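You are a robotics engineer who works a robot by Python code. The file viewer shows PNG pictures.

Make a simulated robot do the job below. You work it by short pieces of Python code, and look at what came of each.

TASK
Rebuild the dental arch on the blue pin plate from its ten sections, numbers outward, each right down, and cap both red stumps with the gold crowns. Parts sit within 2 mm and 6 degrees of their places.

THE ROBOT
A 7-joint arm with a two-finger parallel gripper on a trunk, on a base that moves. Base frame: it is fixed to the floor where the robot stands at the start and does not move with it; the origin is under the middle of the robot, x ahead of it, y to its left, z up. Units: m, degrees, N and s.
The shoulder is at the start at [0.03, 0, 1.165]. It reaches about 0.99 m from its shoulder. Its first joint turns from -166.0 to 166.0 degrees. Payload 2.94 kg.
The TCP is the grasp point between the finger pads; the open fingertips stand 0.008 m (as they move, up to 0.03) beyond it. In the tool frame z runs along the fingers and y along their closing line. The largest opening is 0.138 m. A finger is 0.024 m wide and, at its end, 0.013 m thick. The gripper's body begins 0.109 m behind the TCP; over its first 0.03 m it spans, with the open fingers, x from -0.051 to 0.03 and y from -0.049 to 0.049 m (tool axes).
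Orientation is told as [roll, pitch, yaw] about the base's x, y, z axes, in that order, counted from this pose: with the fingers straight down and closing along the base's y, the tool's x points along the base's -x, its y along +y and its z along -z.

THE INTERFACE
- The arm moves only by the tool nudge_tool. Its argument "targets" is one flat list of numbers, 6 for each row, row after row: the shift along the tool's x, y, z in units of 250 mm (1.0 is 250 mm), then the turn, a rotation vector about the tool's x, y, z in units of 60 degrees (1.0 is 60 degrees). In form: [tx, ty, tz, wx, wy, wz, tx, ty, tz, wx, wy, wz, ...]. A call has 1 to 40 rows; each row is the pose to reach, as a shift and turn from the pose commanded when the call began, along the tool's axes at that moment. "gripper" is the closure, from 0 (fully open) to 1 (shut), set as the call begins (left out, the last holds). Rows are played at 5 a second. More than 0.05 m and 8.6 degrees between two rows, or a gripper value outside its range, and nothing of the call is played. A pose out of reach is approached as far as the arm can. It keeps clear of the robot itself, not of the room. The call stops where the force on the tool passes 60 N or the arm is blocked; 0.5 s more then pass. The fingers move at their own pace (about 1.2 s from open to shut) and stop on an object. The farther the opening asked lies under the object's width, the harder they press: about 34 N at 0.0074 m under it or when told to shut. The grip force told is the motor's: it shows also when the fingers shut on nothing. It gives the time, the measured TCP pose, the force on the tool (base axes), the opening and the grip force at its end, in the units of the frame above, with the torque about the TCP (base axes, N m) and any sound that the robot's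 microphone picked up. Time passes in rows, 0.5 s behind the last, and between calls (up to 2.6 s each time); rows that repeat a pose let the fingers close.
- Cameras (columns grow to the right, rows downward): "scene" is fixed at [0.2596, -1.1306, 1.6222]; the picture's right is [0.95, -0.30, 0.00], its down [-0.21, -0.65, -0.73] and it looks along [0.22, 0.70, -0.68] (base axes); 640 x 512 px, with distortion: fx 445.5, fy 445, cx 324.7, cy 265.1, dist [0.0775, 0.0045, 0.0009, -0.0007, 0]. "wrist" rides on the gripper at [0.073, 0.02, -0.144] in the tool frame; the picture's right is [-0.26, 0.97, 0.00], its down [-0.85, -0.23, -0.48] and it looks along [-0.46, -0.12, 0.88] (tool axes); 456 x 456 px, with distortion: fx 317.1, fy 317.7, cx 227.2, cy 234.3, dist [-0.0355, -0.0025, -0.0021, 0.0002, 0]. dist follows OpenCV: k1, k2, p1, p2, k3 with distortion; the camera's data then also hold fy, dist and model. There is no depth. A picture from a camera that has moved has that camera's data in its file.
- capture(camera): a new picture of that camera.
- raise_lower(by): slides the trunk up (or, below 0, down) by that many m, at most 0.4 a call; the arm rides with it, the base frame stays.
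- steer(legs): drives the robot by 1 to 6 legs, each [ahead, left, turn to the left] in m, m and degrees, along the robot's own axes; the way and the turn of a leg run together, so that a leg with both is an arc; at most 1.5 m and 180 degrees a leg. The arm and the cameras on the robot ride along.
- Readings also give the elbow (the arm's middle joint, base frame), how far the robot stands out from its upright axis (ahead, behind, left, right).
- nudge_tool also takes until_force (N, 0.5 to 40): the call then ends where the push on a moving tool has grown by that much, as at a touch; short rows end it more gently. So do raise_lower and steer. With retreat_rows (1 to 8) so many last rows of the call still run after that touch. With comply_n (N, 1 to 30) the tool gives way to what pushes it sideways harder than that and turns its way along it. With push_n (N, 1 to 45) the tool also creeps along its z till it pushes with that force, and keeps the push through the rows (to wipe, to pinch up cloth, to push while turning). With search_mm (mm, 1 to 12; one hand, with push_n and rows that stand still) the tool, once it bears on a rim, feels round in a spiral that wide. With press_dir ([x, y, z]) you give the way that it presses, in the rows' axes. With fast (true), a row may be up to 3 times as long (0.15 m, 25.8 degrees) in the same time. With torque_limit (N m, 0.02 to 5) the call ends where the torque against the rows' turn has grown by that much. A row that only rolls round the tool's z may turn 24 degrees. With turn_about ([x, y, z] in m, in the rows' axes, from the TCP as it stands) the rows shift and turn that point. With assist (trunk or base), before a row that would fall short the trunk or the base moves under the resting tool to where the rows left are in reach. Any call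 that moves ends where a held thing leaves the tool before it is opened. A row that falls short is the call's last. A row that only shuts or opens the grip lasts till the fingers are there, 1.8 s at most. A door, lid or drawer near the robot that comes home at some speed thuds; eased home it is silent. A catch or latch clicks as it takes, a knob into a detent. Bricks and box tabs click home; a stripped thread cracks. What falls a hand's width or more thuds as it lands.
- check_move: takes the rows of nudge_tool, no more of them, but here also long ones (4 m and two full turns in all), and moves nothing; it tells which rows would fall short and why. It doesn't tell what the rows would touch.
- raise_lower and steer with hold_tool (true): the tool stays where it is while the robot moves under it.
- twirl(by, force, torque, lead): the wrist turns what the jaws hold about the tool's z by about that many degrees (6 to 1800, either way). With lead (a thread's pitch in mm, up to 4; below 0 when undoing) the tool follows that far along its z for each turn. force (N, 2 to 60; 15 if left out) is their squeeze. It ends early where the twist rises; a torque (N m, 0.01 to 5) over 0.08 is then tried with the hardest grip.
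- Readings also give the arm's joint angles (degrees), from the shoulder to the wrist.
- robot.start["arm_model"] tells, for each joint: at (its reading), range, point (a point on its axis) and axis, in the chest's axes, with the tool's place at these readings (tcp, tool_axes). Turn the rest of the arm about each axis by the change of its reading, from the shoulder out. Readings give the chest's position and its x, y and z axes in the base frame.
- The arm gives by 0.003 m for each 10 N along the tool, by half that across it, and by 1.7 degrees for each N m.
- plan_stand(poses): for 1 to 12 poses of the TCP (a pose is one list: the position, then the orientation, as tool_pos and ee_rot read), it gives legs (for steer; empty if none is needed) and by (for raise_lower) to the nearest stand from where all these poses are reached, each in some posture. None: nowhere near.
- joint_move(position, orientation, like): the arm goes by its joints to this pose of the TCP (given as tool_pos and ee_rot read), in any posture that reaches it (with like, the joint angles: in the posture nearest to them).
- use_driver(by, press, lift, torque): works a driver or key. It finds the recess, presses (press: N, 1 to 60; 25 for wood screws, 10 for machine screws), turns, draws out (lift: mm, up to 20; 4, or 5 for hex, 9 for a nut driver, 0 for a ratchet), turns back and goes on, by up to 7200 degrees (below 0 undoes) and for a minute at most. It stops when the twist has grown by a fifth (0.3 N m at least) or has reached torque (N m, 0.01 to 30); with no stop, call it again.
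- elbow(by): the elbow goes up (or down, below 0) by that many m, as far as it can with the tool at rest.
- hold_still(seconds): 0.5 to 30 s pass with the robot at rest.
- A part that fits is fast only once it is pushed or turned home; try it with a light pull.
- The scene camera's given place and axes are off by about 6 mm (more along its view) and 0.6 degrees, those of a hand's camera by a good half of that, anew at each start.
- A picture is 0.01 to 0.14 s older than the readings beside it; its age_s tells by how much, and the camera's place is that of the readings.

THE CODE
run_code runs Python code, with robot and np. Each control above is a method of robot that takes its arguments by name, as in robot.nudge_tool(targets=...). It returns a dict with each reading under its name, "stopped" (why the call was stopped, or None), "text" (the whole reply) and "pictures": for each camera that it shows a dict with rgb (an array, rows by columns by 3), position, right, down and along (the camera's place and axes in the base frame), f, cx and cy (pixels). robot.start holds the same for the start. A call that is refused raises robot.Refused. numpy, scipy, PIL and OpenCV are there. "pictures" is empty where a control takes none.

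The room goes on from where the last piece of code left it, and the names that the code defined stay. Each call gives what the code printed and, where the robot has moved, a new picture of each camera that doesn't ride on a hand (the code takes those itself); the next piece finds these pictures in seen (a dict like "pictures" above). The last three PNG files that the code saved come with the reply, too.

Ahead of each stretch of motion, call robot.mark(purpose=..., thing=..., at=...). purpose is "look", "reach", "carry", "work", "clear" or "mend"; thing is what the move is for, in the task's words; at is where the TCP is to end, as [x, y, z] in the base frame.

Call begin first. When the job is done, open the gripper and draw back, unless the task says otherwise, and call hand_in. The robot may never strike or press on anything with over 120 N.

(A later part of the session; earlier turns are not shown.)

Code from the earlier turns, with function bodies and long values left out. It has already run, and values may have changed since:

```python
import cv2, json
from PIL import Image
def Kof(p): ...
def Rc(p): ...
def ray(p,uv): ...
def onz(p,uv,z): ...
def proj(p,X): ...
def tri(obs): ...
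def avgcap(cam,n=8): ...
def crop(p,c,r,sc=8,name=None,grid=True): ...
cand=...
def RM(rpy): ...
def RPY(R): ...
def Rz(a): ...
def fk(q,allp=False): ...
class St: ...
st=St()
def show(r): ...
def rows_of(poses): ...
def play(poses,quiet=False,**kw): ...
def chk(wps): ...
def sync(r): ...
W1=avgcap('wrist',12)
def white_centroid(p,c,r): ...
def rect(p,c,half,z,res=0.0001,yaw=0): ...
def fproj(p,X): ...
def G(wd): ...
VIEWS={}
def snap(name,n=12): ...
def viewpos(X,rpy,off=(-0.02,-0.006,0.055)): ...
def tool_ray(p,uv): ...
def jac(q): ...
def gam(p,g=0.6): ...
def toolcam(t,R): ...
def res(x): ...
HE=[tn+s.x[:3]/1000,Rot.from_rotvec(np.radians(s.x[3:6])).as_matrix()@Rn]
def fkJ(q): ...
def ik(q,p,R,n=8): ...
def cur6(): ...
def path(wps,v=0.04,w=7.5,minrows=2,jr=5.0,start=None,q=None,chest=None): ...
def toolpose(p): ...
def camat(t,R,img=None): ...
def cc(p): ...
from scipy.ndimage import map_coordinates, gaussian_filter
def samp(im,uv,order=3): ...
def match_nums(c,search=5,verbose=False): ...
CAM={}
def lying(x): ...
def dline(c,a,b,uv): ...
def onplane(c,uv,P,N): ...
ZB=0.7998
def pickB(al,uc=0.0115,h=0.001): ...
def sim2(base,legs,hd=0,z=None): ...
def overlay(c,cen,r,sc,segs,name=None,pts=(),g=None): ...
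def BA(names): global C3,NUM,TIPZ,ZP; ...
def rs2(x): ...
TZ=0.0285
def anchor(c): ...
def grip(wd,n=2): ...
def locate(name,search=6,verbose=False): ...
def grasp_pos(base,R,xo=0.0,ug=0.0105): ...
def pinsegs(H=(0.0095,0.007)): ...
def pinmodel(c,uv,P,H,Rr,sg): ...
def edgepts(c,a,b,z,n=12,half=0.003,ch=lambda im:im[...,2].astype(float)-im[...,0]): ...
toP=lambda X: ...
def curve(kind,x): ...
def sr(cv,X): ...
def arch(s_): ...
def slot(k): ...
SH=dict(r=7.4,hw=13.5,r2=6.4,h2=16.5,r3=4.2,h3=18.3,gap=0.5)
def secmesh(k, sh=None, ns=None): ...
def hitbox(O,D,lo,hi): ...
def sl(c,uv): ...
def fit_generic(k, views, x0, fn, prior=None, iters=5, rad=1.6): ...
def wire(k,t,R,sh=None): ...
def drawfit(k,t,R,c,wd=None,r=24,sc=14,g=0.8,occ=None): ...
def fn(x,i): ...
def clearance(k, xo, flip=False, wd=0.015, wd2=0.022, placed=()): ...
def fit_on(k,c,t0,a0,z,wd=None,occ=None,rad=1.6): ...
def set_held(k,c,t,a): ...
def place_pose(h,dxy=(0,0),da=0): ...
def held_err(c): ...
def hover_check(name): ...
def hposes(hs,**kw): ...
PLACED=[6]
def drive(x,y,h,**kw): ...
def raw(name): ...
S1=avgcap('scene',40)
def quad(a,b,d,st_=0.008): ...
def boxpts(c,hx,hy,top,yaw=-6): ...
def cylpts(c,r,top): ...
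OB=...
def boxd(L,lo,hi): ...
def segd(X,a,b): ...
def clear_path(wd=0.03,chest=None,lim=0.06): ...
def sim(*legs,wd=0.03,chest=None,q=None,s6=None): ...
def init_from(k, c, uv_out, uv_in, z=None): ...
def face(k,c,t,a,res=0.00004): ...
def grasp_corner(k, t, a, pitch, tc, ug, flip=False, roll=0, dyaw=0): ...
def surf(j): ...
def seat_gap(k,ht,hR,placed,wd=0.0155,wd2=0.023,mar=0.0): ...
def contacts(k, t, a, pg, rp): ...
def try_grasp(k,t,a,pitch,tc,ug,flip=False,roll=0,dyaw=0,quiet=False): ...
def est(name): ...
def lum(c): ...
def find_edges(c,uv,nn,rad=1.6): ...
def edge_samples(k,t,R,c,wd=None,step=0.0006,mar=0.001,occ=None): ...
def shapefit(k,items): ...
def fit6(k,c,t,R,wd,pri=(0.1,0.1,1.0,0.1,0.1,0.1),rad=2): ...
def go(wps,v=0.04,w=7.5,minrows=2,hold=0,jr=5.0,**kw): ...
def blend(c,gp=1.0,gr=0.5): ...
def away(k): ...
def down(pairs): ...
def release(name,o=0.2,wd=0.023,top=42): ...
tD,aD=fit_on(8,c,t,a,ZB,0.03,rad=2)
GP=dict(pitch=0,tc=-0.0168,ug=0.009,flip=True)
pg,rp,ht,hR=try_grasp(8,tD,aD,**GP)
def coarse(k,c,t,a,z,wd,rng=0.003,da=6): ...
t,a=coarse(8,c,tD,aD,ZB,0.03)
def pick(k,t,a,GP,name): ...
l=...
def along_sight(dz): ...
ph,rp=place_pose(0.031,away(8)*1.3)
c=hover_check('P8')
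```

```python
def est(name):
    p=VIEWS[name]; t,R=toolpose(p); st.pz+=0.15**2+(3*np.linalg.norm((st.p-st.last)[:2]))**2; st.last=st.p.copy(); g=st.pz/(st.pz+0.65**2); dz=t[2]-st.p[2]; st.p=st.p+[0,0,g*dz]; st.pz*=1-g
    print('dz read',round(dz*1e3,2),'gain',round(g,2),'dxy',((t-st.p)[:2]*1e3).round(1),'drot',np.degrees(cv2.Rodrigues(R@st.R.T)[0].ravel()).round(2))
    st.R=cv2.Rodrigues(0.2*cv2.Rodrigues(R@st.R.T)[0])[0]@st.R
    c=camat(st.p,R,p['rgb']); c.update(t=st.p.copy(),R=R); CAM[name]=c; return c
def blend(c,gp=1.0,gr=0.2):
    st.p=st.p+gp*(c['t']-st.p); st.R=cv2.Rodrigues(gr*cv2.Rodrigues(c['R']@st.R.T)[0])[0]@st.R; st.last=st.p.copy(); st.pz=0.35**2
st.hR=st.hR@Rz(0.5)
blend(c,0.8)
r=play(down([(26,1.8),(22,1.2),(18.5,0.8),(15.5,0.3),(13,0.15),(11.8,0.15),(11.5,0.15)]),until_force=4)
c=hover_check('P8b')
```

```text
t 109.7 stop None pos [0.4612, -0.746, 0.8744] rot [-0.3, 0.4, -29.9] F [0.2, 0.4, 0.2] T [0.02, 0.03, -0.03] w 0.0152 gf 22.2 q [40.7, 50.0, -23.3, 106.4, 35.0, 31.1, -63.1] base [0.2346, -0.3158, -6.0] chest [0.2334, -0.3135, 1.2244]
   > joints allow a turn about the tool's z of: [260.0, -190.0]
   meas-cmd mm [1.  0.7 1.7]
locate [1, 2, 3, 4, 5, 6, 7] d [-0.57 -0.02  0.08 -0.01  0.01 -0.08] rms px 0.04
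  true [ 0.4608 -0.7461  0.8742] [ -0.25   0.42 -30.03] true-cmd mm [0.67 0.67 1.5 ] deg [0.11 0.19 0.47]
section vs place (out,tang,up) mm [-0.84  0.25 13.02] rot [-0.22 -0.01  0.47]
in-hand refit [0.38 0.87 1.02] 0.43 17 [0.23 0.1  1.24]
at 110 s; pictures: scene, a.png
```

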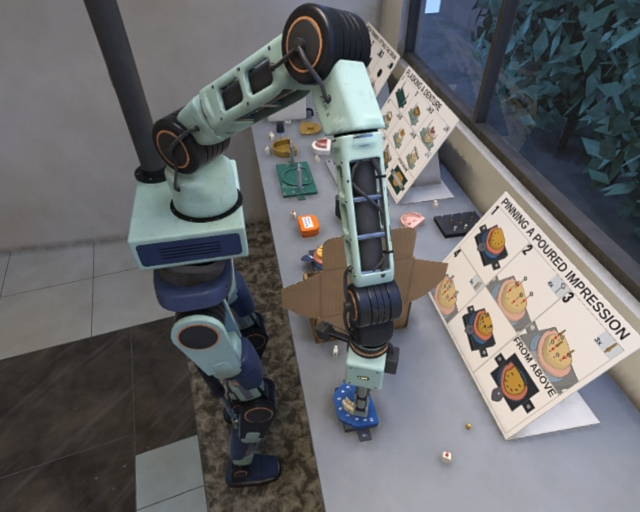

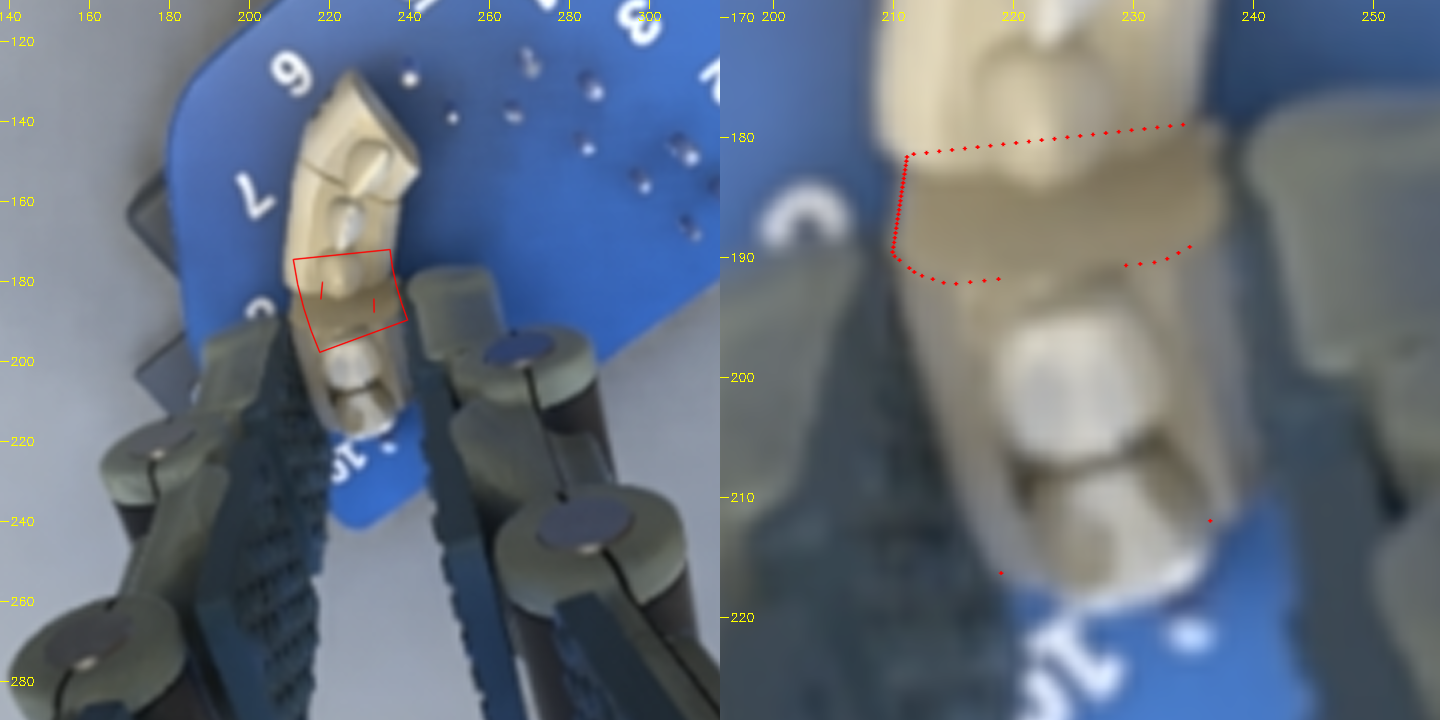

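```python
blend(c,0.75)
r=play(down([(h,0.15) for h in (12,11,10,8.7,7.3,6,4.5,3,1.5,0,-1.2)]),until_force=4)
c=hover_check('P8c')
```

```text
t 112.1 stop stopped in row 10: the force on the tool changed by as much as was asked; the commanded pose now lies on the row's line, as far along as the tool got pos [0.4604, -0.7457, 0.8653] rot [-0.2, 0.4, -30.5] F [0.1, 0.1, -0.1] T [-0.02, 0.01, -0.01] w 0.0152 gf 22.1 q [41.3, 51.1, -22.6, 106.0, 35.5, 30.3, -63.1] base [0.2346, -0.3158, -6.0] chest [0.2333, -0.3135, 1.2244]
   > joints allow a turn about the tool's z of: [260.0, -190.0]
   > stopped in row 10: the force on the tool changed by as much as was asked; the commanded pose now lies on the row's line, as far along as the tool got
   meas-cmd mm [0. 0. 0.]
locate [1, 2, 3, 4, 5, 6, 7, 10] d [-0.35 -0.19  0.31 -0.    0.01 -0.05] rms px 0.05
  true [ 0.46   -0.7468  0.8655] [ -0.22   0.41 -30.55] true-cmd mm [-0.44 -1.1   0.2 ] deg [-0.01  0.02 -0.05]
section vs place (out,tang,up) mm [ 0.17 -0.13  4.27] rot [-0.22  0.03 -0.05]
in-hand refit [ 0.19 -0.17 -0.81] 0.52 18 [0.19 0.1  1.11]
at 112 s; pictures: scene, a.png
```

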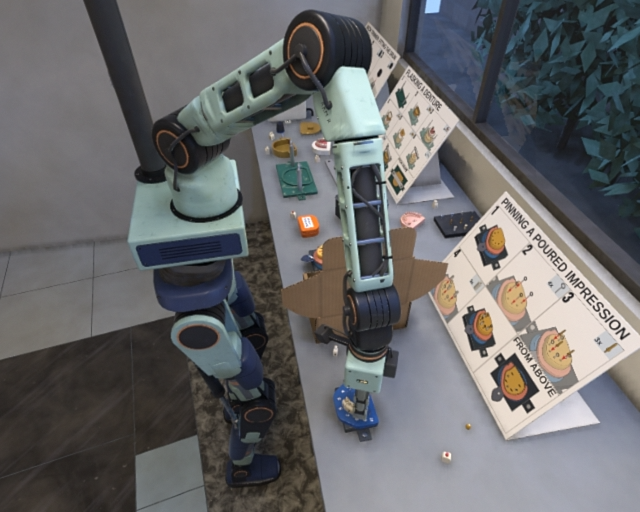

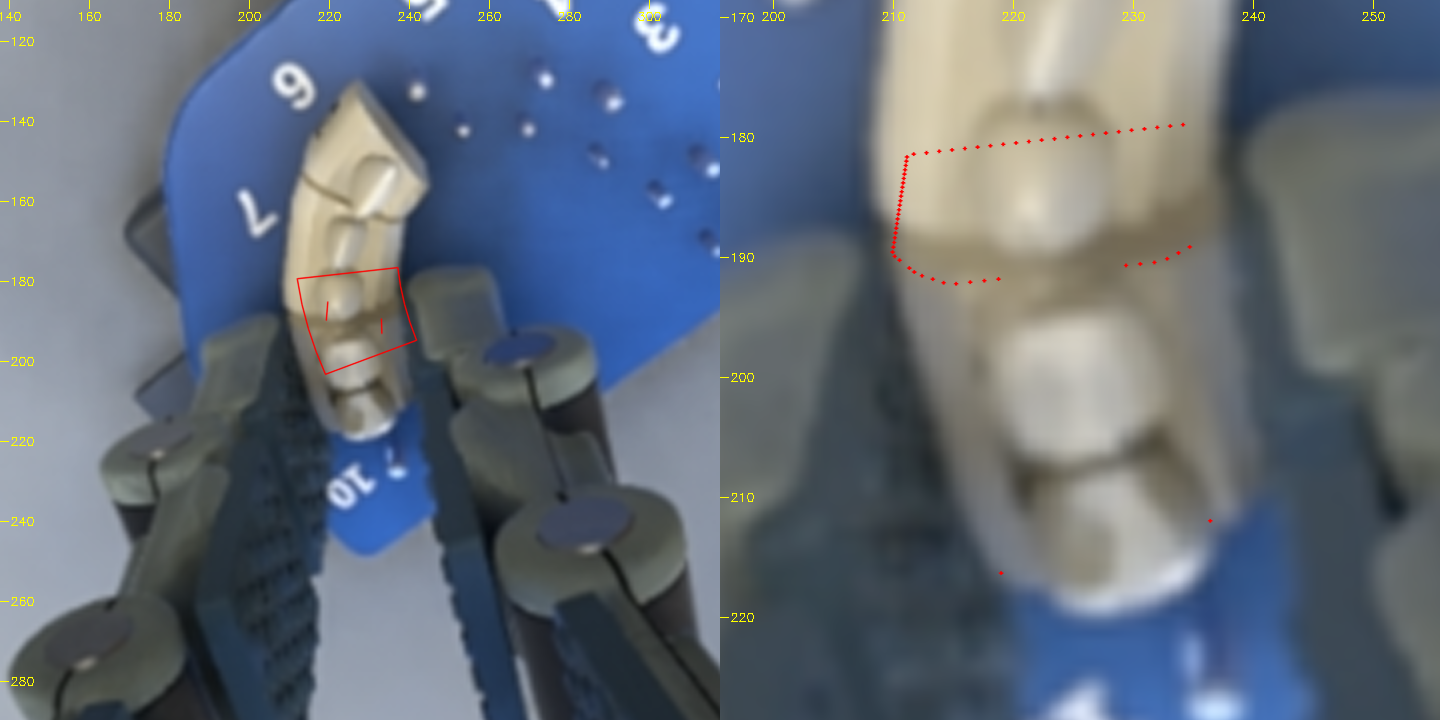

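```python
blend(c,1,1)
robot.mark(purpose='work',thing='arch section 8',at=place_pose(0)[0].tolist())
r=play(down([(h,0.45) for h in (3.7,2.7,1.5,0.3,-0.8,-1.6,-1.6)]),until_force=9)
c=hover_check('P8d')
```

```text
t 113.7 stop None pos [0.4598, -0.7463, 0.863] rot [-0.2, 0.1, -30.6] F [-2.4, 0.6, 4.1] T [0.04, 0.18, -0.05] w 0.0152 gf 22.3 q [41.8, 51.4, -22.1, 105.9, 35.8, 29.8, -63.4] base [0.2346, -0.3158, -6.0] chest [0.233, -0.3131, 1.2244]
   > joints allow a turn about the tool's z of: [260.0, -190.0]
   meas-cmd mm [-0.6  0.6  3.4]
locate [1, 2, 3, 4, 5, 6, 7, 10] d [-0.2  -0.31 -0.48  0.01  0.03 -0.03] rms px 0.06
  true [ 0.46   -0.7469  0.8627] [ -0.16   0.14 -30.63] true-cmd mm [-0.44  0.05  3.07] deg [ 0.05 -0.09 -0.13]
section vs place (out,tang,up) mm [0.19 0.07 1.47] rot [ 0.05  0.09 -0.13]
in-hand refit [ 0.39  0.02 -1.34] 0.36 18 [0.22 0.09 1.04]
at 114 s; pictures: scene, a.png
```

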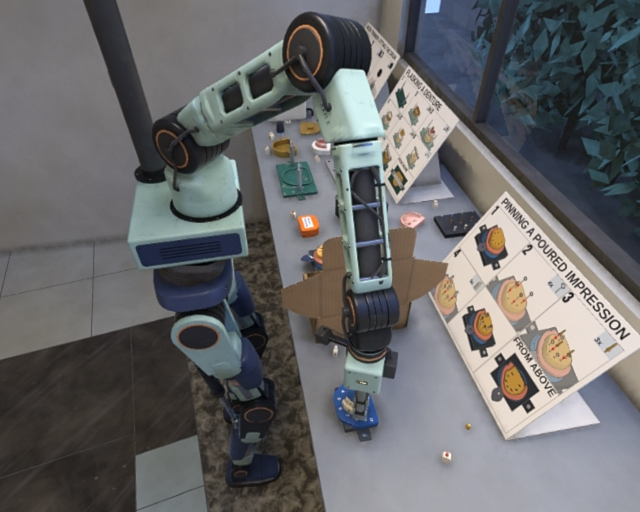

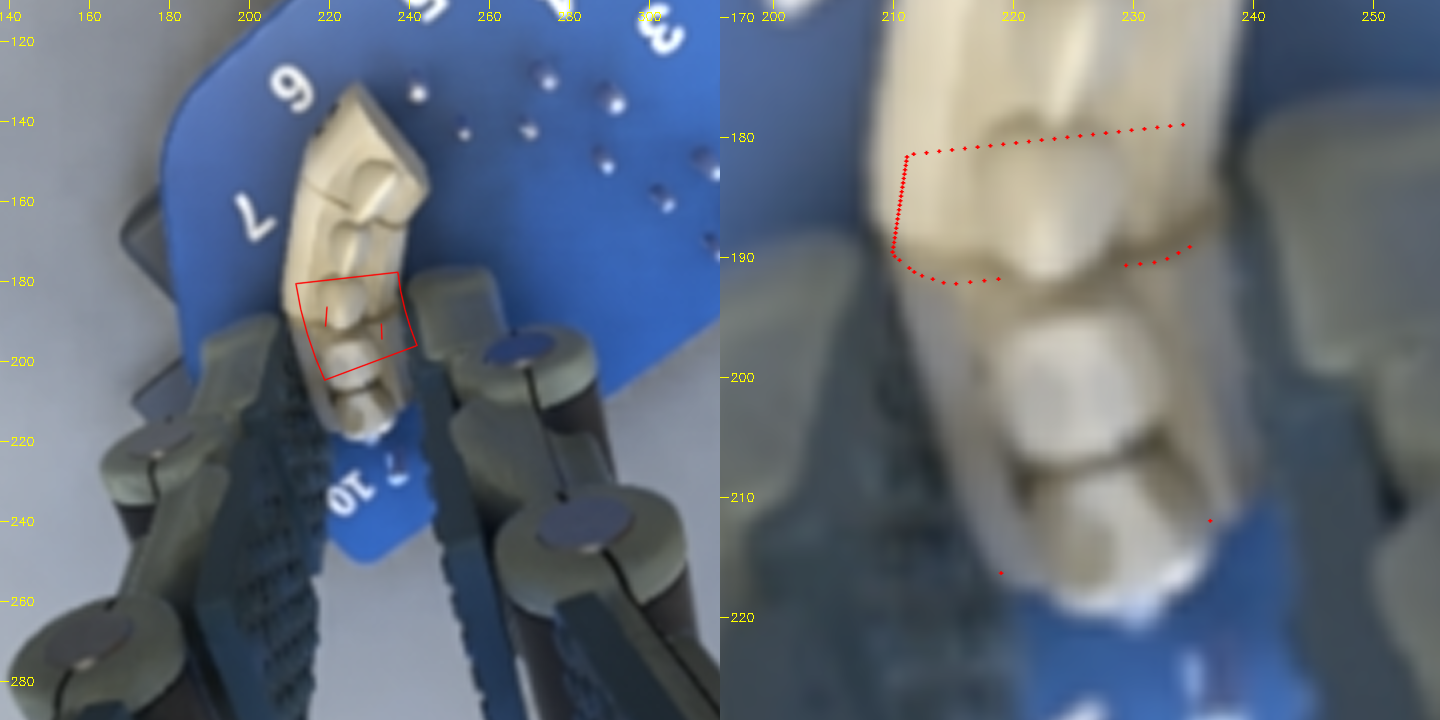

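```python
r=play(down([(h,0.2) for h in (-2.6,-3.4,-3.4)]))
c=hover_check('P8e')
```

```text
t 114.4 stop None pos [0.4599, -0.7461, 0.8603] rot [-0.2, 0.0, -30.6] F [-0.7, 1.2, 6.9] T [0.02, 0.14, -0.03] w 0.0152 gf 22.2 q [42.0, 51.5, -21.8, 106.0, 35.9, 29.4, -63.6] base [0.2346, -0.3158, -6.0] chest [0.234, -0.3128, 1.2248]
   > joints allow a turn about the tool's z of: [260.0, -190.0]
   meas-cmd mm [-0.3  0.7  2.5]
locate [1, 2, 3, 4, 5, 6, 7, 10] d [-0.39 -0.52  0.64  0.01  0.04 -0.01] rms px 0.07
  true [ 0.4599 -0.7468  0.8608] [ -0.16   0.06 -30.59] true-cmd mm [-0.29 -0.08  2.98] deg [ 0.   -0.15 -0.09]
section vs place (out,tang,up) mm [ 0.19  0.07 -0.43] rot [ 0.13  0.08 -0.09]
in-hand refit [ 1.36 -0.83 -4.73] 0.43 36 [0.18 0.06 0.91]
at 114 s; pictures: scene, a.png
```

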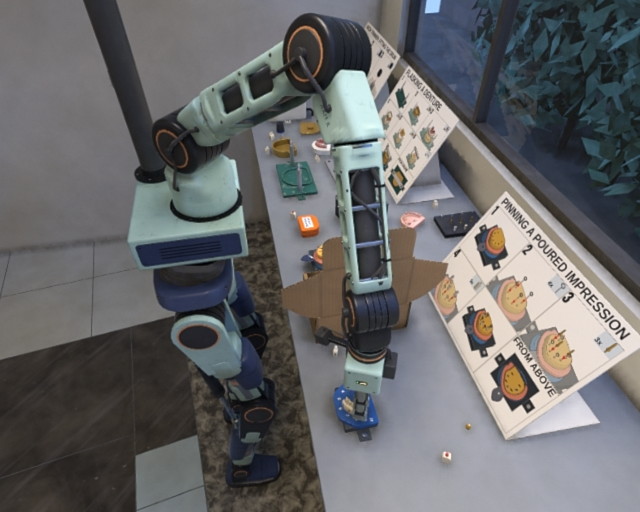

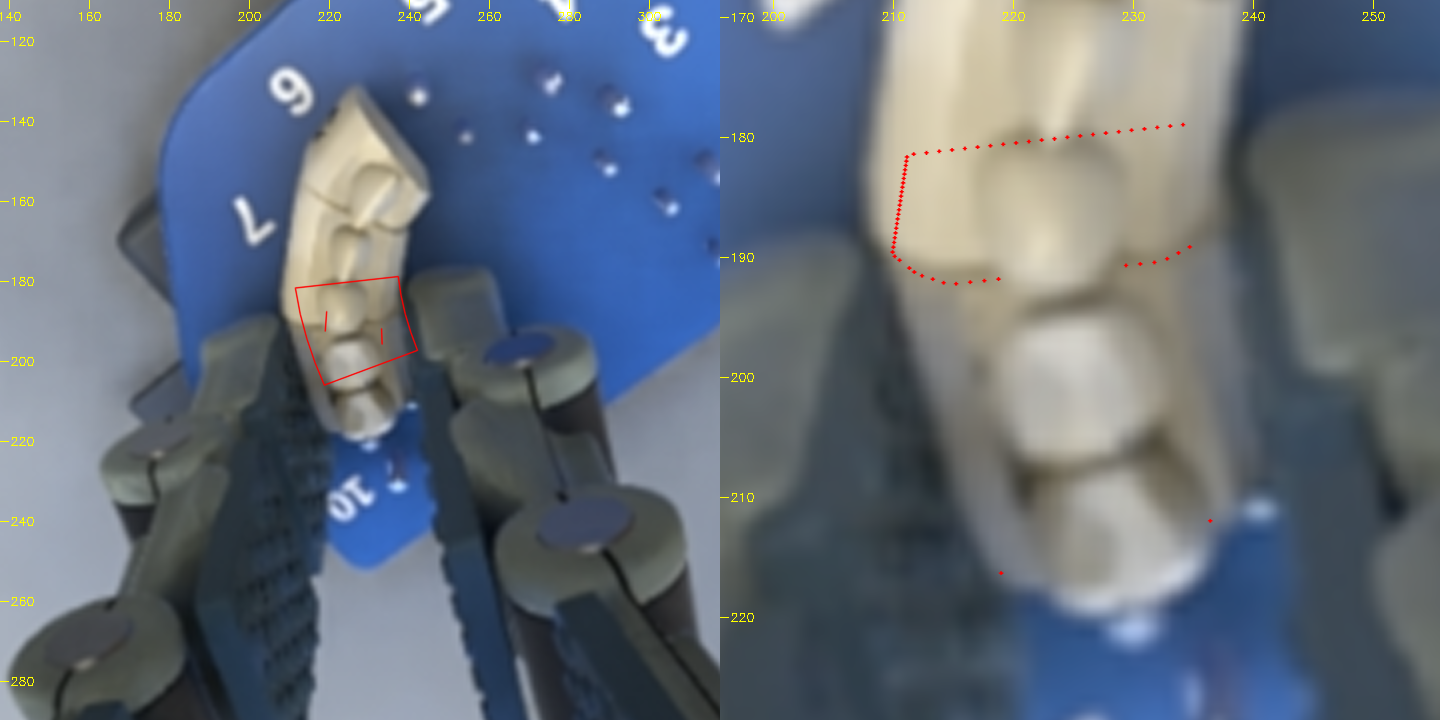

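```python
def release(name,o=0.2,wd=0.023,top=42,h0=-0.8):
    k=st.k; robot.mark(purpose='clear',thing=f'arch section {k}',at=(st.p+[0,0,top/1000]).tolist())
    play(down([(h,o) for h in (h0,h0,h0+0.8,4,13,27,top)]),gripper=G(wd))
    V=snap(name); c=locate(name); p,a=slot(k); PLACED.append(k); blend(c,0.6)
    segs=sum([wire(j,slot(j)[0],Rz(slot(j)[1]))[:2] for j in PLACED],[]); cen=fproj(c,p+[0,0,0.01])[0]
    Image.fromarray(np.hstack([crop(V,cen,50,7),overlay(c,cen,50,7,[s_[1:7] for s_ in segs])])).save('a.png'); return c
c=release('P8f',h0=-1.5)
def widthfit(k,items):
    n=len(items); fn=lambda x,i:(np.r_[x[2*i:2*i+2]/1000,ZB],Rz(x[2*n]),dict(SH,gap=x[-1]))
    x,e,m,sd=fit_generic(k,[(c_,None,None) for c_,t_,a_ in items],np.r_[np.ravel([[t_[0]*1e3,t_[1]*1e3] for c_,t_,a_ in items]),items[0][2],0.55],fn,rad=2); print(k,x.round(2),round(e,2),sd.round(2)); return x
cD=CAM['D1']; tE,aE=init_from(9,cD,(324.5,129.5),(309,122.8)); tE,aE=fit_on(9,cD,tE,aE,ZB); widthfit(9,[(cD,tE,aE)])
its=[];ims=[drawfit(9,tE,Rz(aE),cD,None,20,9)]
for n in('W3','B3','B4'):
    t,a=coarse(9,CAM[n],np.array([0.581,-0.866,ZB]),335,ZB,None,0.005,9); its.append((CAM[n],t,a)); ims.append(drawfit(9,t,Rz(a),CAM[n],None,20,9))
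widthfit(9,its); Image.fromarray(np.hstack(ims)).save('b.png')
```

```text
t 116.3 stop None pos [0.4616, -0.7462, 0.9038] rot [-0.2, 0.0, -30.6] F [-0.5, -0.2, 0.1] T [0.01, 0.01, -0.01] w 0.0227 gf 0.0 q [39.5, 46.2, -24.9, 107.4, 33.0, 33.6, -61.1] base [0.2346, -0.3158, -6.0] chest [0.2343, -0.3133, 1.2247]
   > joints allow a turn about the tool's z of: [260.0, -190.0]
   meas-cmd mm [1.4 0.6 0.6]
locate [1, 2, 3, 4, 5, 6, 7, 8, 9, 10] d [-0.73 -0.08  0.33  0.   -0.    0.04] rms px 0.07
  true [ 0.4612 -0.7467  0.9042] [ -0.17  -0.02 -30.58] true-cmd mm [0.98 0.05 0.99] deg [-0.05 -0.22 -0.08]
edge length 15.0
fit [503.59 -65.89 143.66] rms 0.2 n 69 sd [0.08 0.09 0.52]
9 [503.58 -65.99 143.93   0.84] 0.15 [0.08 0.09 0.52 0.11]
fit [ 583.89 -858.13  344.71] rms 0.36 n 6 sd [0.33 0.51 3.9 ]
fit [ 580.94 -863.77  330.14] rms 0.18 n 5 sd [11.51 16.04 16.77]
fit [ 582.08 -861.6   317.21] rms 0.34 n 9 sd [0.43 0.33 3.41]
9 [ 570.28 -880.02  578.6  -866.94  584.01 -861.06  317.7     8.79] 0.37 [1.79 1.52 0.31 0.29 0.67 0.48 1.28 0.59]
at 116 s; pictures: scene, a.png, b.png
```

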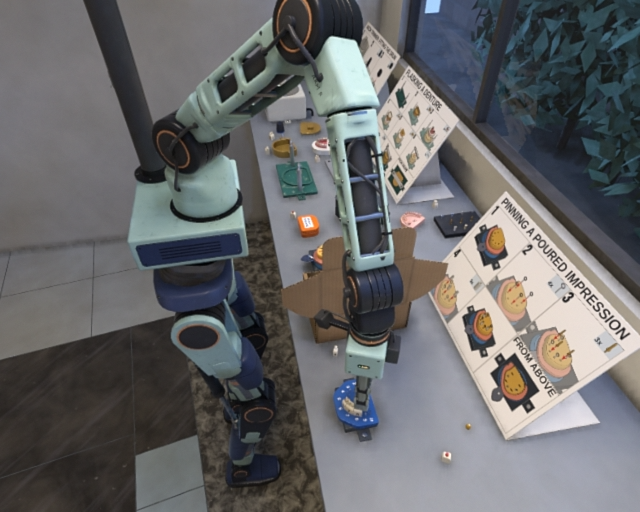

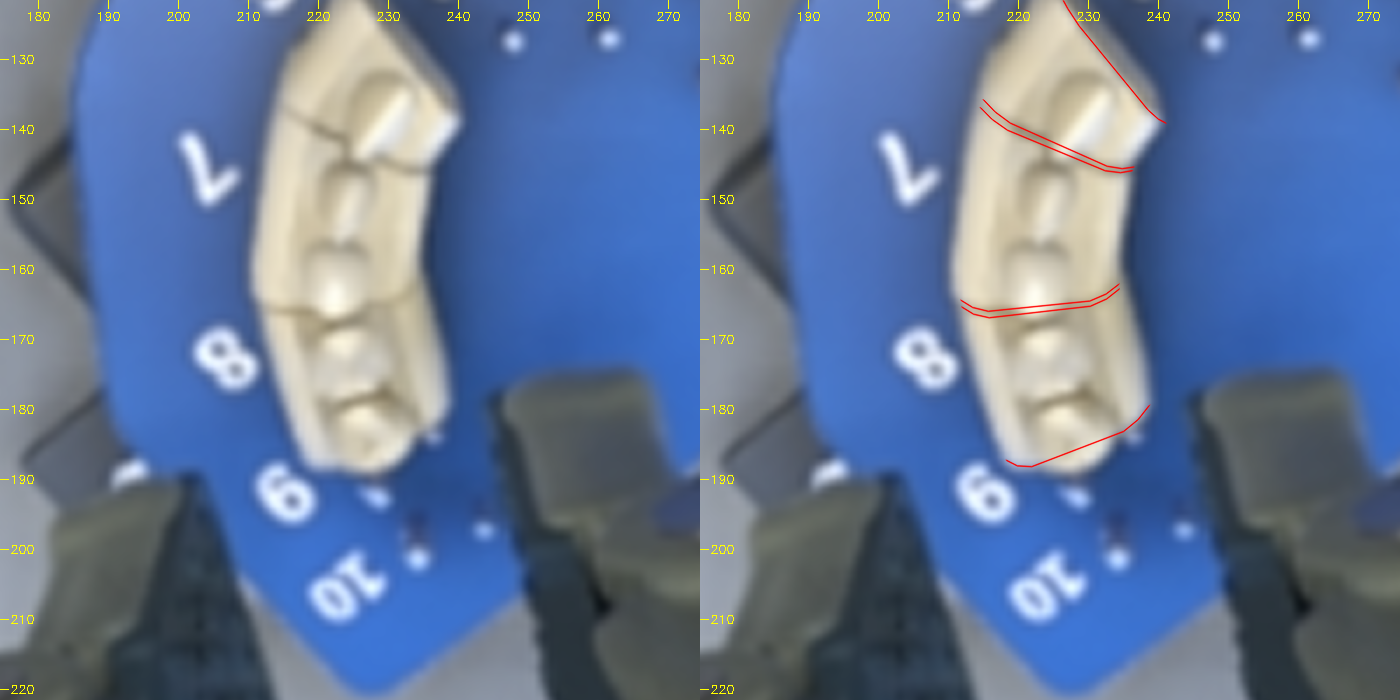

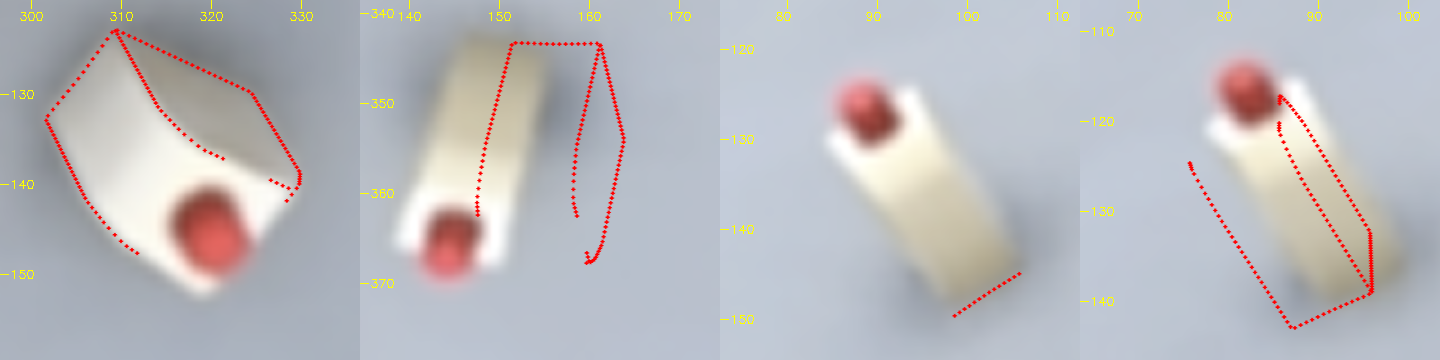

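```python
X=tri([(CAM['W3'],(144.4,365.5)),(CAM['B3'],(89,127.3)),(CAM['B4'],(82.3,117)),(CAM['W2'],(212.5,233))]); print(X)
t0=onz(CAM['W3'],(144.4,365.5),0.8205); t0[2]=ZB; its=[];ims=[]
for n in('W3','B3','B4'):
    t,a=coarse(9,CAM[n],t0,327,ZB,None,0.002,6); its.append((CAM[n],t,a)); ims.append(drawfit(9,t,Rz(a),CAM[n],None,20,9))
x=widthfit(9,its); tC=np.r_[x[:2]/1000,ZB]; aC=x[6]; ims.append(crop(W1,(324.5,182.7),10,18)); Image.fromarray(np.hstack(ims)).save('b.png')
ims=[]
for n,k,t0 in (('F',3,(0.6727,0.228)),('H',1,(0.5156,0.338)),('G',5,(0.5568,0.447))):
    ims.append(np.hstack([crop(S1,cand[n],10,20),crop(cD,fproj(cD,(t0[0],t0[1],0.812))[0],14,14)[:392,:392].repeat(1,0) if False else cv2.resize(crop(cD,fproj(cD,(t0[0],t0[1],0.812))[0],14,14),(400,400))]))
Image.fromarray(np.vstack(ims)).save('a.png')
for u in [(175.2,330.5),(184.5,328.5),(188,330)]: print(onz(cD,u,ZB))
for u in [(414.5,364),(423.5,357),(430.5,358)]: print(onz(CAM['D2'],u,ZB))
crop(CAM['D2'],(426,364),16,20,'c.png');
```

```text
(array([ 0.5809, -0.8652,  0.8204]), [array([0.2, 0.1]), array([ 0.2, -0.1]), array([0.1, 0. ]), array([0.1, 0. ])])
fit [ 582.27 -862.62  326.16] rms 0.1 n 5 sd [ 7.63 11.07 11.26]
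fit [ 576.21 -869.9   316.13] rms 0.29 n 5 sd [0.61 0.44 5.54]
fit [ 582.13 -861.54  318.84] rms 0.28 n 8 sd [0.41 0.33 2.88]
9 [ 580.79 -865.03  609.64 -817.31  575.62 -871.04  329.74   -8.16] 0.39 [  0.53   0.83  70.95 131.04   0.8    0.99   3.46   2.04]
[0.6825 0.2231 0.7998]
[0.6681 0.2208 0.7998]
[0.6642 0.2268 0.7998]
[0.6798 0.222  0.7998]
[0.6682 0.223  0.7998]
[0.6663 0.2306 0.7998]
at 116 s; pictures: b.png, a.png, c.png
```

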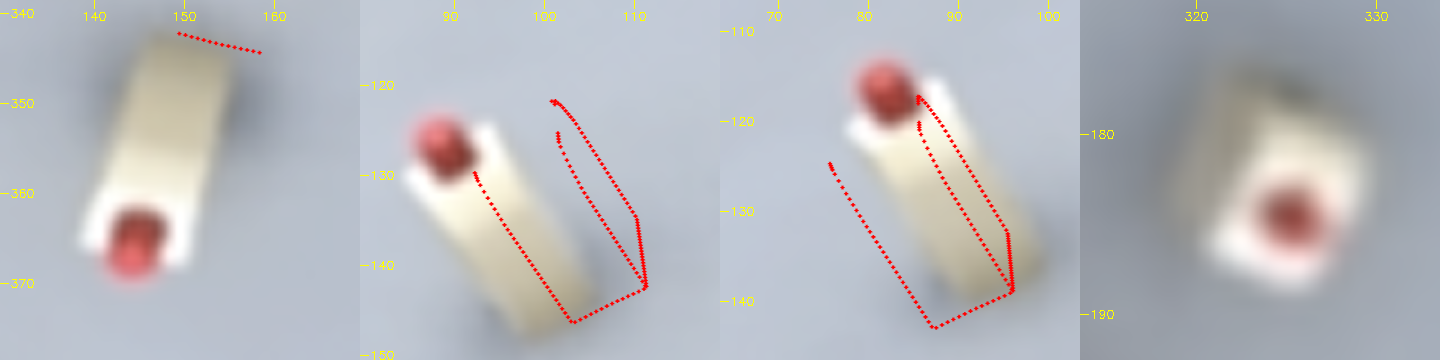

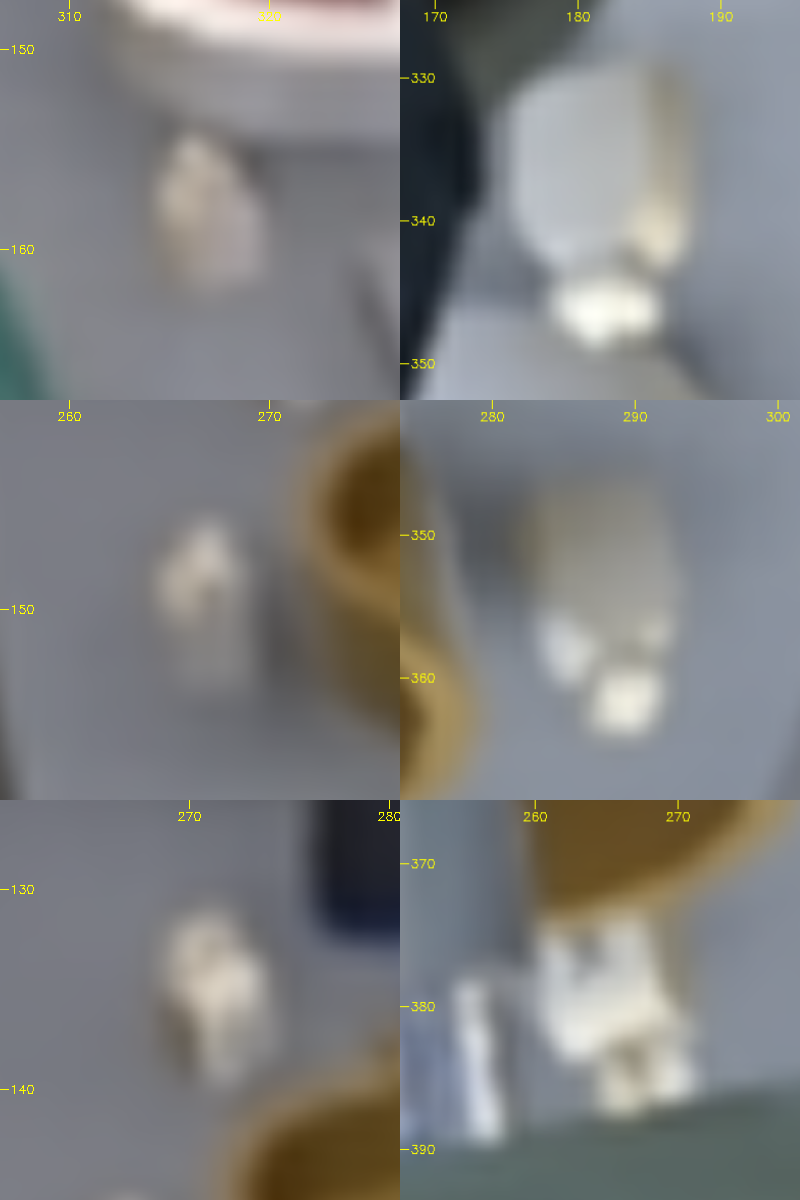

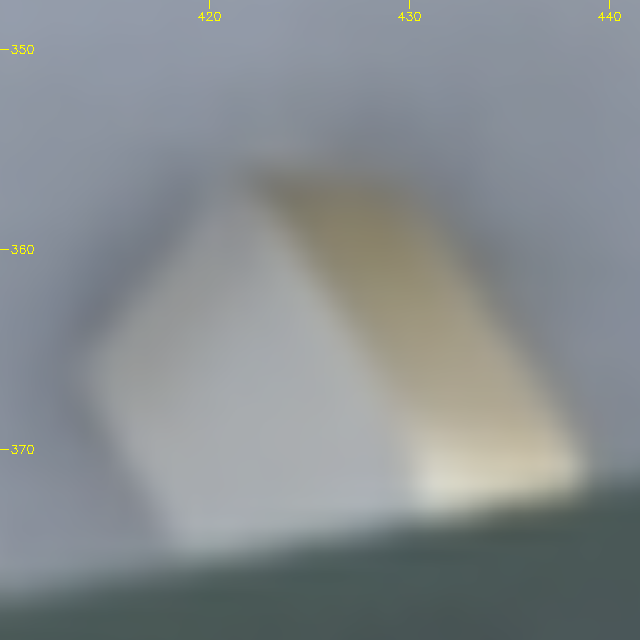

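```python
import inspect
def _es(k,t,R,c,wd=None,step=0.0006,mar=0.001,occ=None):
    Vv,mid=secmesh(k); n=len(Vv); cam=R.T@(c['position']-t); F={}
    for i in range(n-1):
        cen=(mid[i]+mid[i+1])/2+[0,0,0.009]
        for j in range(8):
            q=np.array([Vv[i,j],Vv[i,(j+1)%8],Vv[i+1,(j+1)%8],Vv[i+1,j]]); nn=np.cross(q[2]-q[0],q[3]-q[1]); nn*=np.sign(nn@(q.mean(0)-cen))/np.linalg.norm(nn); d=cam-q.mean(0); F[i,j]=nn@d/np.linalg.norm(d)
    E=[]
    for i,ii,o in((0,0,1),(n-1,n-2,n-2)):
        nn=np.cross(Vv[i,0]-Vv[i,7],[0,0,1]); nn*=np.sign(nn@(mid[i]-mid[o]))/np.linalg.norm(nn); d=cam-mid[i]; f=nn@d/np.linalg.norm(d)
        for j in range(8):
            if (f>0)!=(F[ii,j]>0) or (f>0.1 and F[ii,j]>0.15): E.append(((i,j),(i,(j+1)%8)))
    for i in range(n-1):
        for j in range(8):
            if (F[i,j]>0)!=(F[i,(j-1)%8]>0): E.append(((i,j),(i+1,j)))
            if i and (F[i,j]>0)!=(F[i-1,j]>0): E.append(((i,j),(i,(j+1)%8)))
    A=[];B=[];Fr=[]
    for a,b in E:
        m=max(1,int(np.linalg.norm(Vv[a]-Vv[b])/step))
        for f in (np.arange(m)+0.5)/m: A.append(a[0]*8+a[1]);B.append(b[0]*8+b[1]);Fr.append(f)
    A=np.array(A);B=np.array(B);Fr=np.array(Fr)[:,None];VV=Vv.reshape(-1,3);X=VV[A]*(1-Fr)+VV[B]*Fr;D=cam-X; ok=np.ones(len(X),bool)
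    w_=np.linalg.norm(mid[0]-mid[-1]); tr=0.0052 if k in(1,10) else 0.0037 if k in(2,9) else 0.0045; fr=0 if k in(2,9) else max(0,1-2*0.0038/w_)
    ax=np.array([[np.interp(u,np.linspace(-1,1,n),mid[:,d]) for d in(0,1)] for u in np.linspace(-fr,fr,5)])
    for z in np.linspace(0.0184,0.024 if k in(2,9) else 0.027,8):
        Y=X[:,:2]+D[:,:2]*((z-X[:,2])/D[:,2])[:,None]; ok&=np.linalg.norm(Y[:,None]-ax,axis=2).min(1)>tr
    XW=X@R.T+t
    if wd is not None:
        O=(XW-c['t'])@c['R']; Dd=HE[0]-O
        for sg in(1,-1):
            for y0,y1,z1 in((0,0.013,TZ),(0,0.024,TZ-0.03)):
                ys=sorted([sg*(wd/2+y0-mar),sg*(wd/2+y1+mar)]); ok&=~hitbox(O,Dd,(-0.012-mar,ys[0],-0.1),(0.012+mar,ys[1],z1+mar))
    if occ is not None: ok&=occ(XW)
    d2=fproj(c,VV[B]@R.T+t)-fproj(c,VV[A]@R.T+t); L=np.linalg.norm(d2,axis=1); wt=np.sqrt(L/np.linalg.norm(VV[B]-VV[A],axis=1)*step); d2/=L[:,None]
    return A[ok],B[ok],Fr[ok],np.c_[-d2[:,1],d2[:,0]][ok],wt[ok]
its=[]
for n in('W3','B3','B4'):
    t,a=coarse(9,CAM[n],np.array([0.5809,-0.8652,ZB]),327,ZB,None,0.001,6); its.append((CAM[n],t,a))
x=widthfit(9,its); tC=np.r_[x[:2]/1000,ZB]; aC=x[6]
l=[(st.p+[0,0,0.10],(0,0,-29)),((0.47,-0.71,1.16),(0,0,-24)),((0.52,-0.57,1.22),(0,0,-12)),((0.575,-0.38,1.20),(0,0,5)),((0.56,-0.03,1.08),(0,0,35))]
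sim(l)
robot.mark(purpose='reach',thing='arch section with two incisors, far left',at=[0.51,0.21,1.08])
go(l,gripper=G(0.03)); z=st.p[2]
drive(0.175,-0.075,-6); st.last=st.p.copy(); st.pz=1
V=snap('V2',20); c=est('V2'); crop(V,(228,228),228,3,'w.png')
Fc=np.array([0.673,0.227,0.812]);Hc=np.array([0.5156,0.338,0.812]);Gc=np.array([0.557,0.447,0.812])
Image.fromarray(np.hstack([crop(c,fproj(c,X)[0],15,16) for X in (Fc,Hc,Gc)])).save('a.png')
```

```text
fit [ 581.02 -865.13  325.43] rms 0.48 n 52 sd [0.18 0.14 1.07]
fit [ 580.82 -864.97  327.63] rms 0.55 n 52 sd [0.33 0.23 1.36]
fit [ 580.26 -864.67  327.64] rms 0.43 n 48 sd [0.37 0.26 1.16]
9 [ 580.98 -865.01  580.62 -864.74  579.8  -864.42  326.95    1.46] 0.31 [0.17 0.12 0.28 0.2  0.33 0.24 0.6  0.08]
28 rows q [-36.  16.  16. 117.  -6.  48.  15.] margin [124.  72. 109.  21. 131.  46. 111.] elbow [ 0.37 -0.24  1.56] err 0.0
   clear: {}
t 122.7 stop None pos [0.5586, -0.0282, 1.0785] rot [-0.3, 0.0, 35.1] F [-0.2, 1.0, -0.2] T [-0.04, 0.01, -0.01] w 0.0302 gf 0.0 q [-52.6, 16.0, -2.6, 116.6, 0.6, 47.3, 8.7] base [0.2346, -0.3158, -6.0] chest [0.2343, -0.3132, 1.2252]
   > joints allow a turn about the tool's z of: [200.0, -240.0]
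   meas-cmd mm [-1.4  1.8 -1.5]
t 125.1 stop stopped in leg 1: the robot was blocked (the scanner: something stands in the base's way); the commanded pose is now the measured one pos [0.5568, -0.0162, 1.0781] rot [-0.2, -0.2, 35.0] F [0.1, -1.0, 0.1] T [-0.02, -0.01, -0.02] w 0.0302 gf 0.0 q [-52.5, 15.8, -2.6, 116.8, 0.7, 47.2, 8.6] base [0.2305, -0.3011, -5.7] chest [0.2305, -0.3011, 1.2253]
   > stops so far: 1
   > stopped in leg 1: the robot was blocked (the scanner: something stands in the base's way); the commanded pose is now the measured one
dz read -0.26 gain 0.71 dxy [-0.2 -0.1] drot [0.02 0.02 0.02]
at 125 s; pictures: scene, w.png, a.png
```

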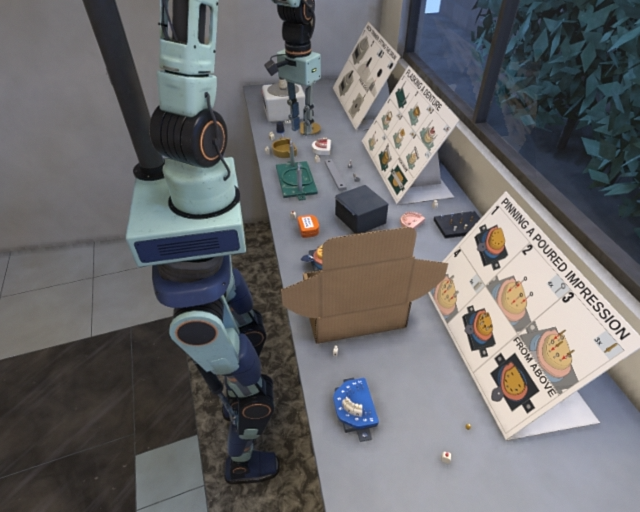

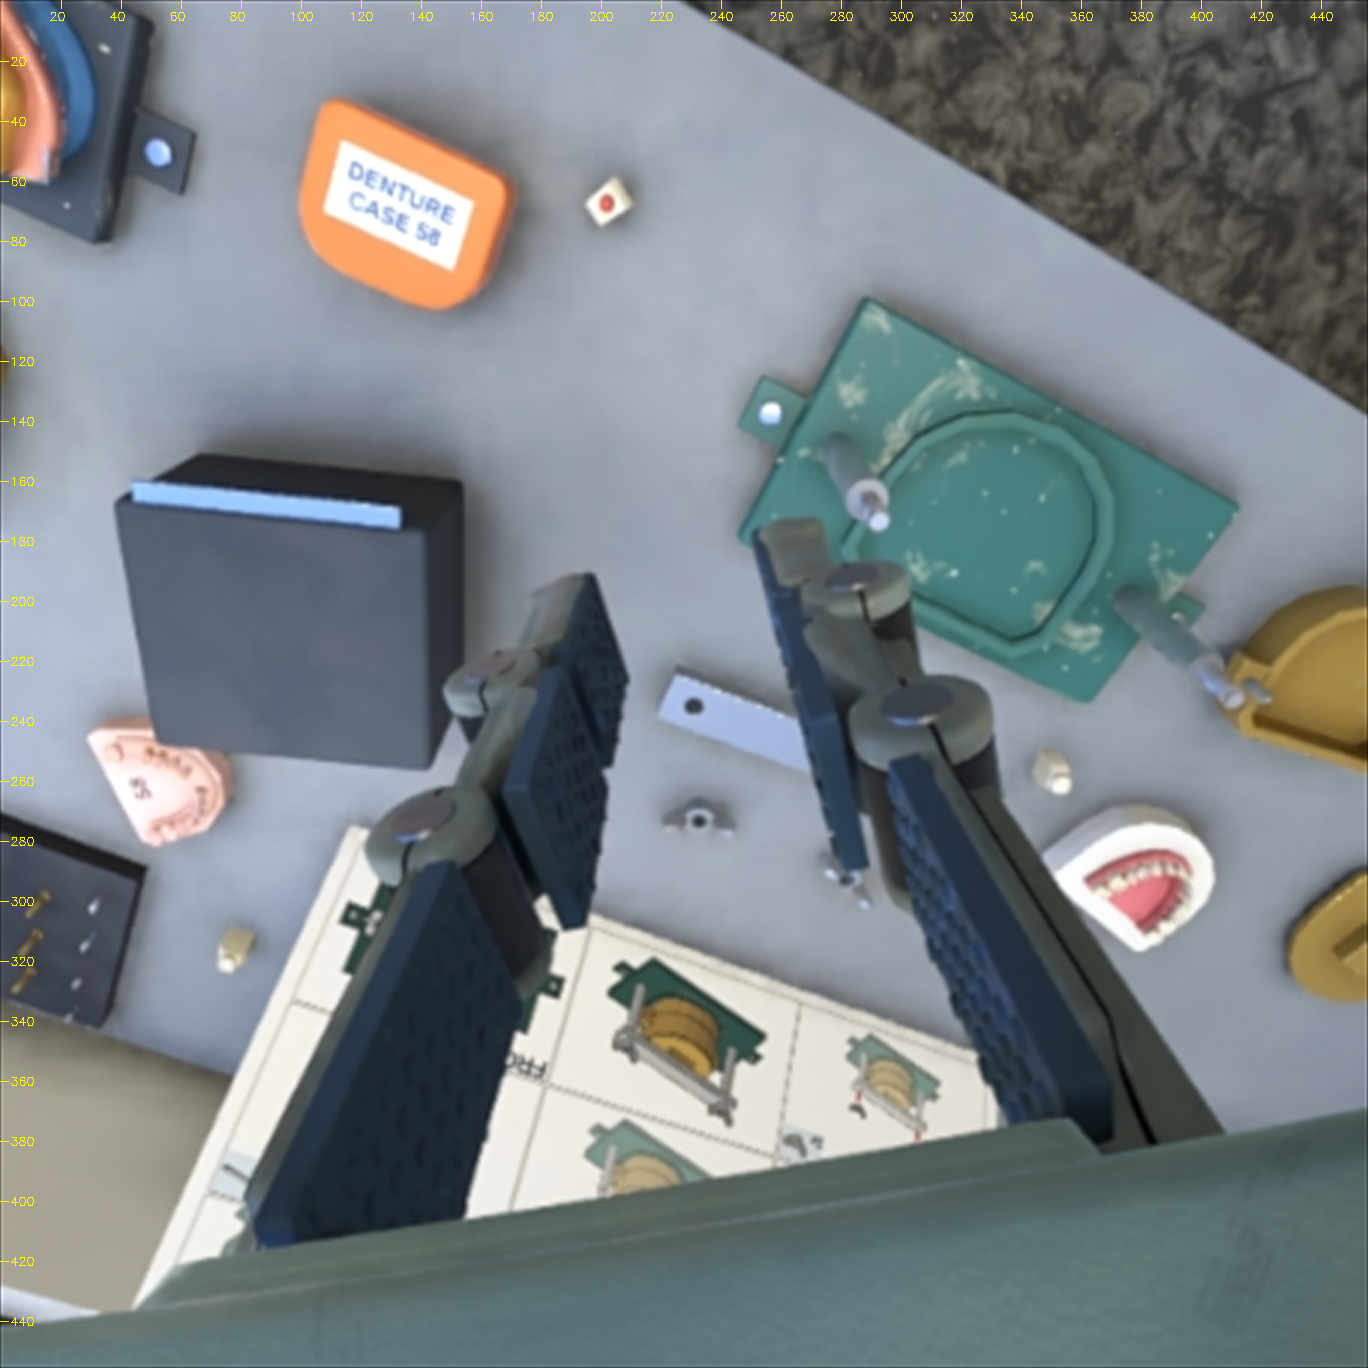

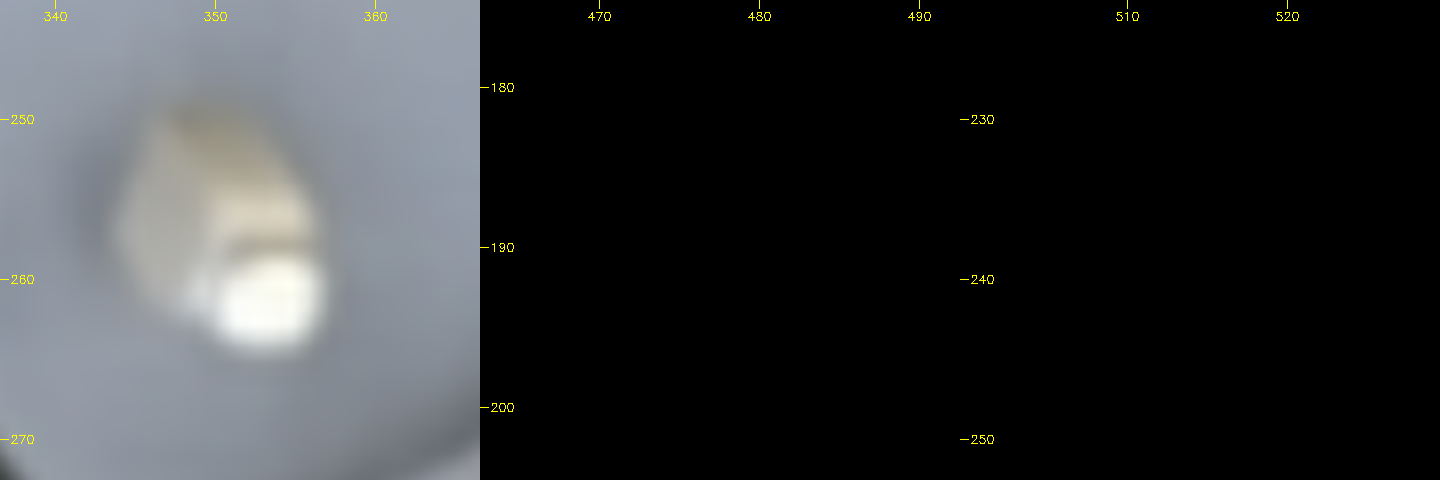

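```python
CUT=np.array([59.25,48.9,38.2,23.55,15.6,0,-8.9,-23.55,-38.2,-48.9,-59.25])
def drive(*pts,**kw):
    x0,y0,h0=st.r['robot x, y, heading']; hs=h0; legs=[]
    for x,y,h in pts:
        dh=h-h0; d=Rz(-(h0+dh/2))@[x-x0,y-y0,0]/np.sinc(dh/360); legs.append([float(d[0]),float(d[1]),float(dh)]); x0,y0,h0=x,y,h
    r=robot.steer(legs=legs,**kw); sync(r); st.stand+=1; st.last=st.p.copy(); st.pz=1
    if not kw.get('hold_tool'): st.yaw+=h0-hs
    return r
robot.mark(purpose='reach',thing='arch section with two incisors, far left',at=[0.48,0.24,1.08])
drive((0.152,-0.225,-5.7),(0.152,-0.04,-5.7))
V=snap('V3',20); c=est('V3'); crop(V,(228,228),228,3,'w.png')
Image.fromarray(np.hstack([crop(c,fproj(c,X)[0],15,16) for X in (Fc,Hc,Gc)])).save('a.png')
```

```text
t 128.3 stop None pos [0.4777, 0.2454, 1.078] rot [-0.2, -0.2, 35.0] F [-1.0, 0.8, 0.4] T [0.02, 0.01, 0.01] w 0.0302 gf 0.0 q [-52.5, 15.8, -2.6, 116.7, 0.7, 47.3, 8.6] base [0.1508, -0.037, -6.0] chest [0.1523, -0.0381, 1.2248]
   > stops so far: 1
dz read 0.32 gain 0.71 dxy [-0.5  0.4] drot [0.04 0.01 0.06]
at 128 s; pictures: scene, w.png, a.png
```

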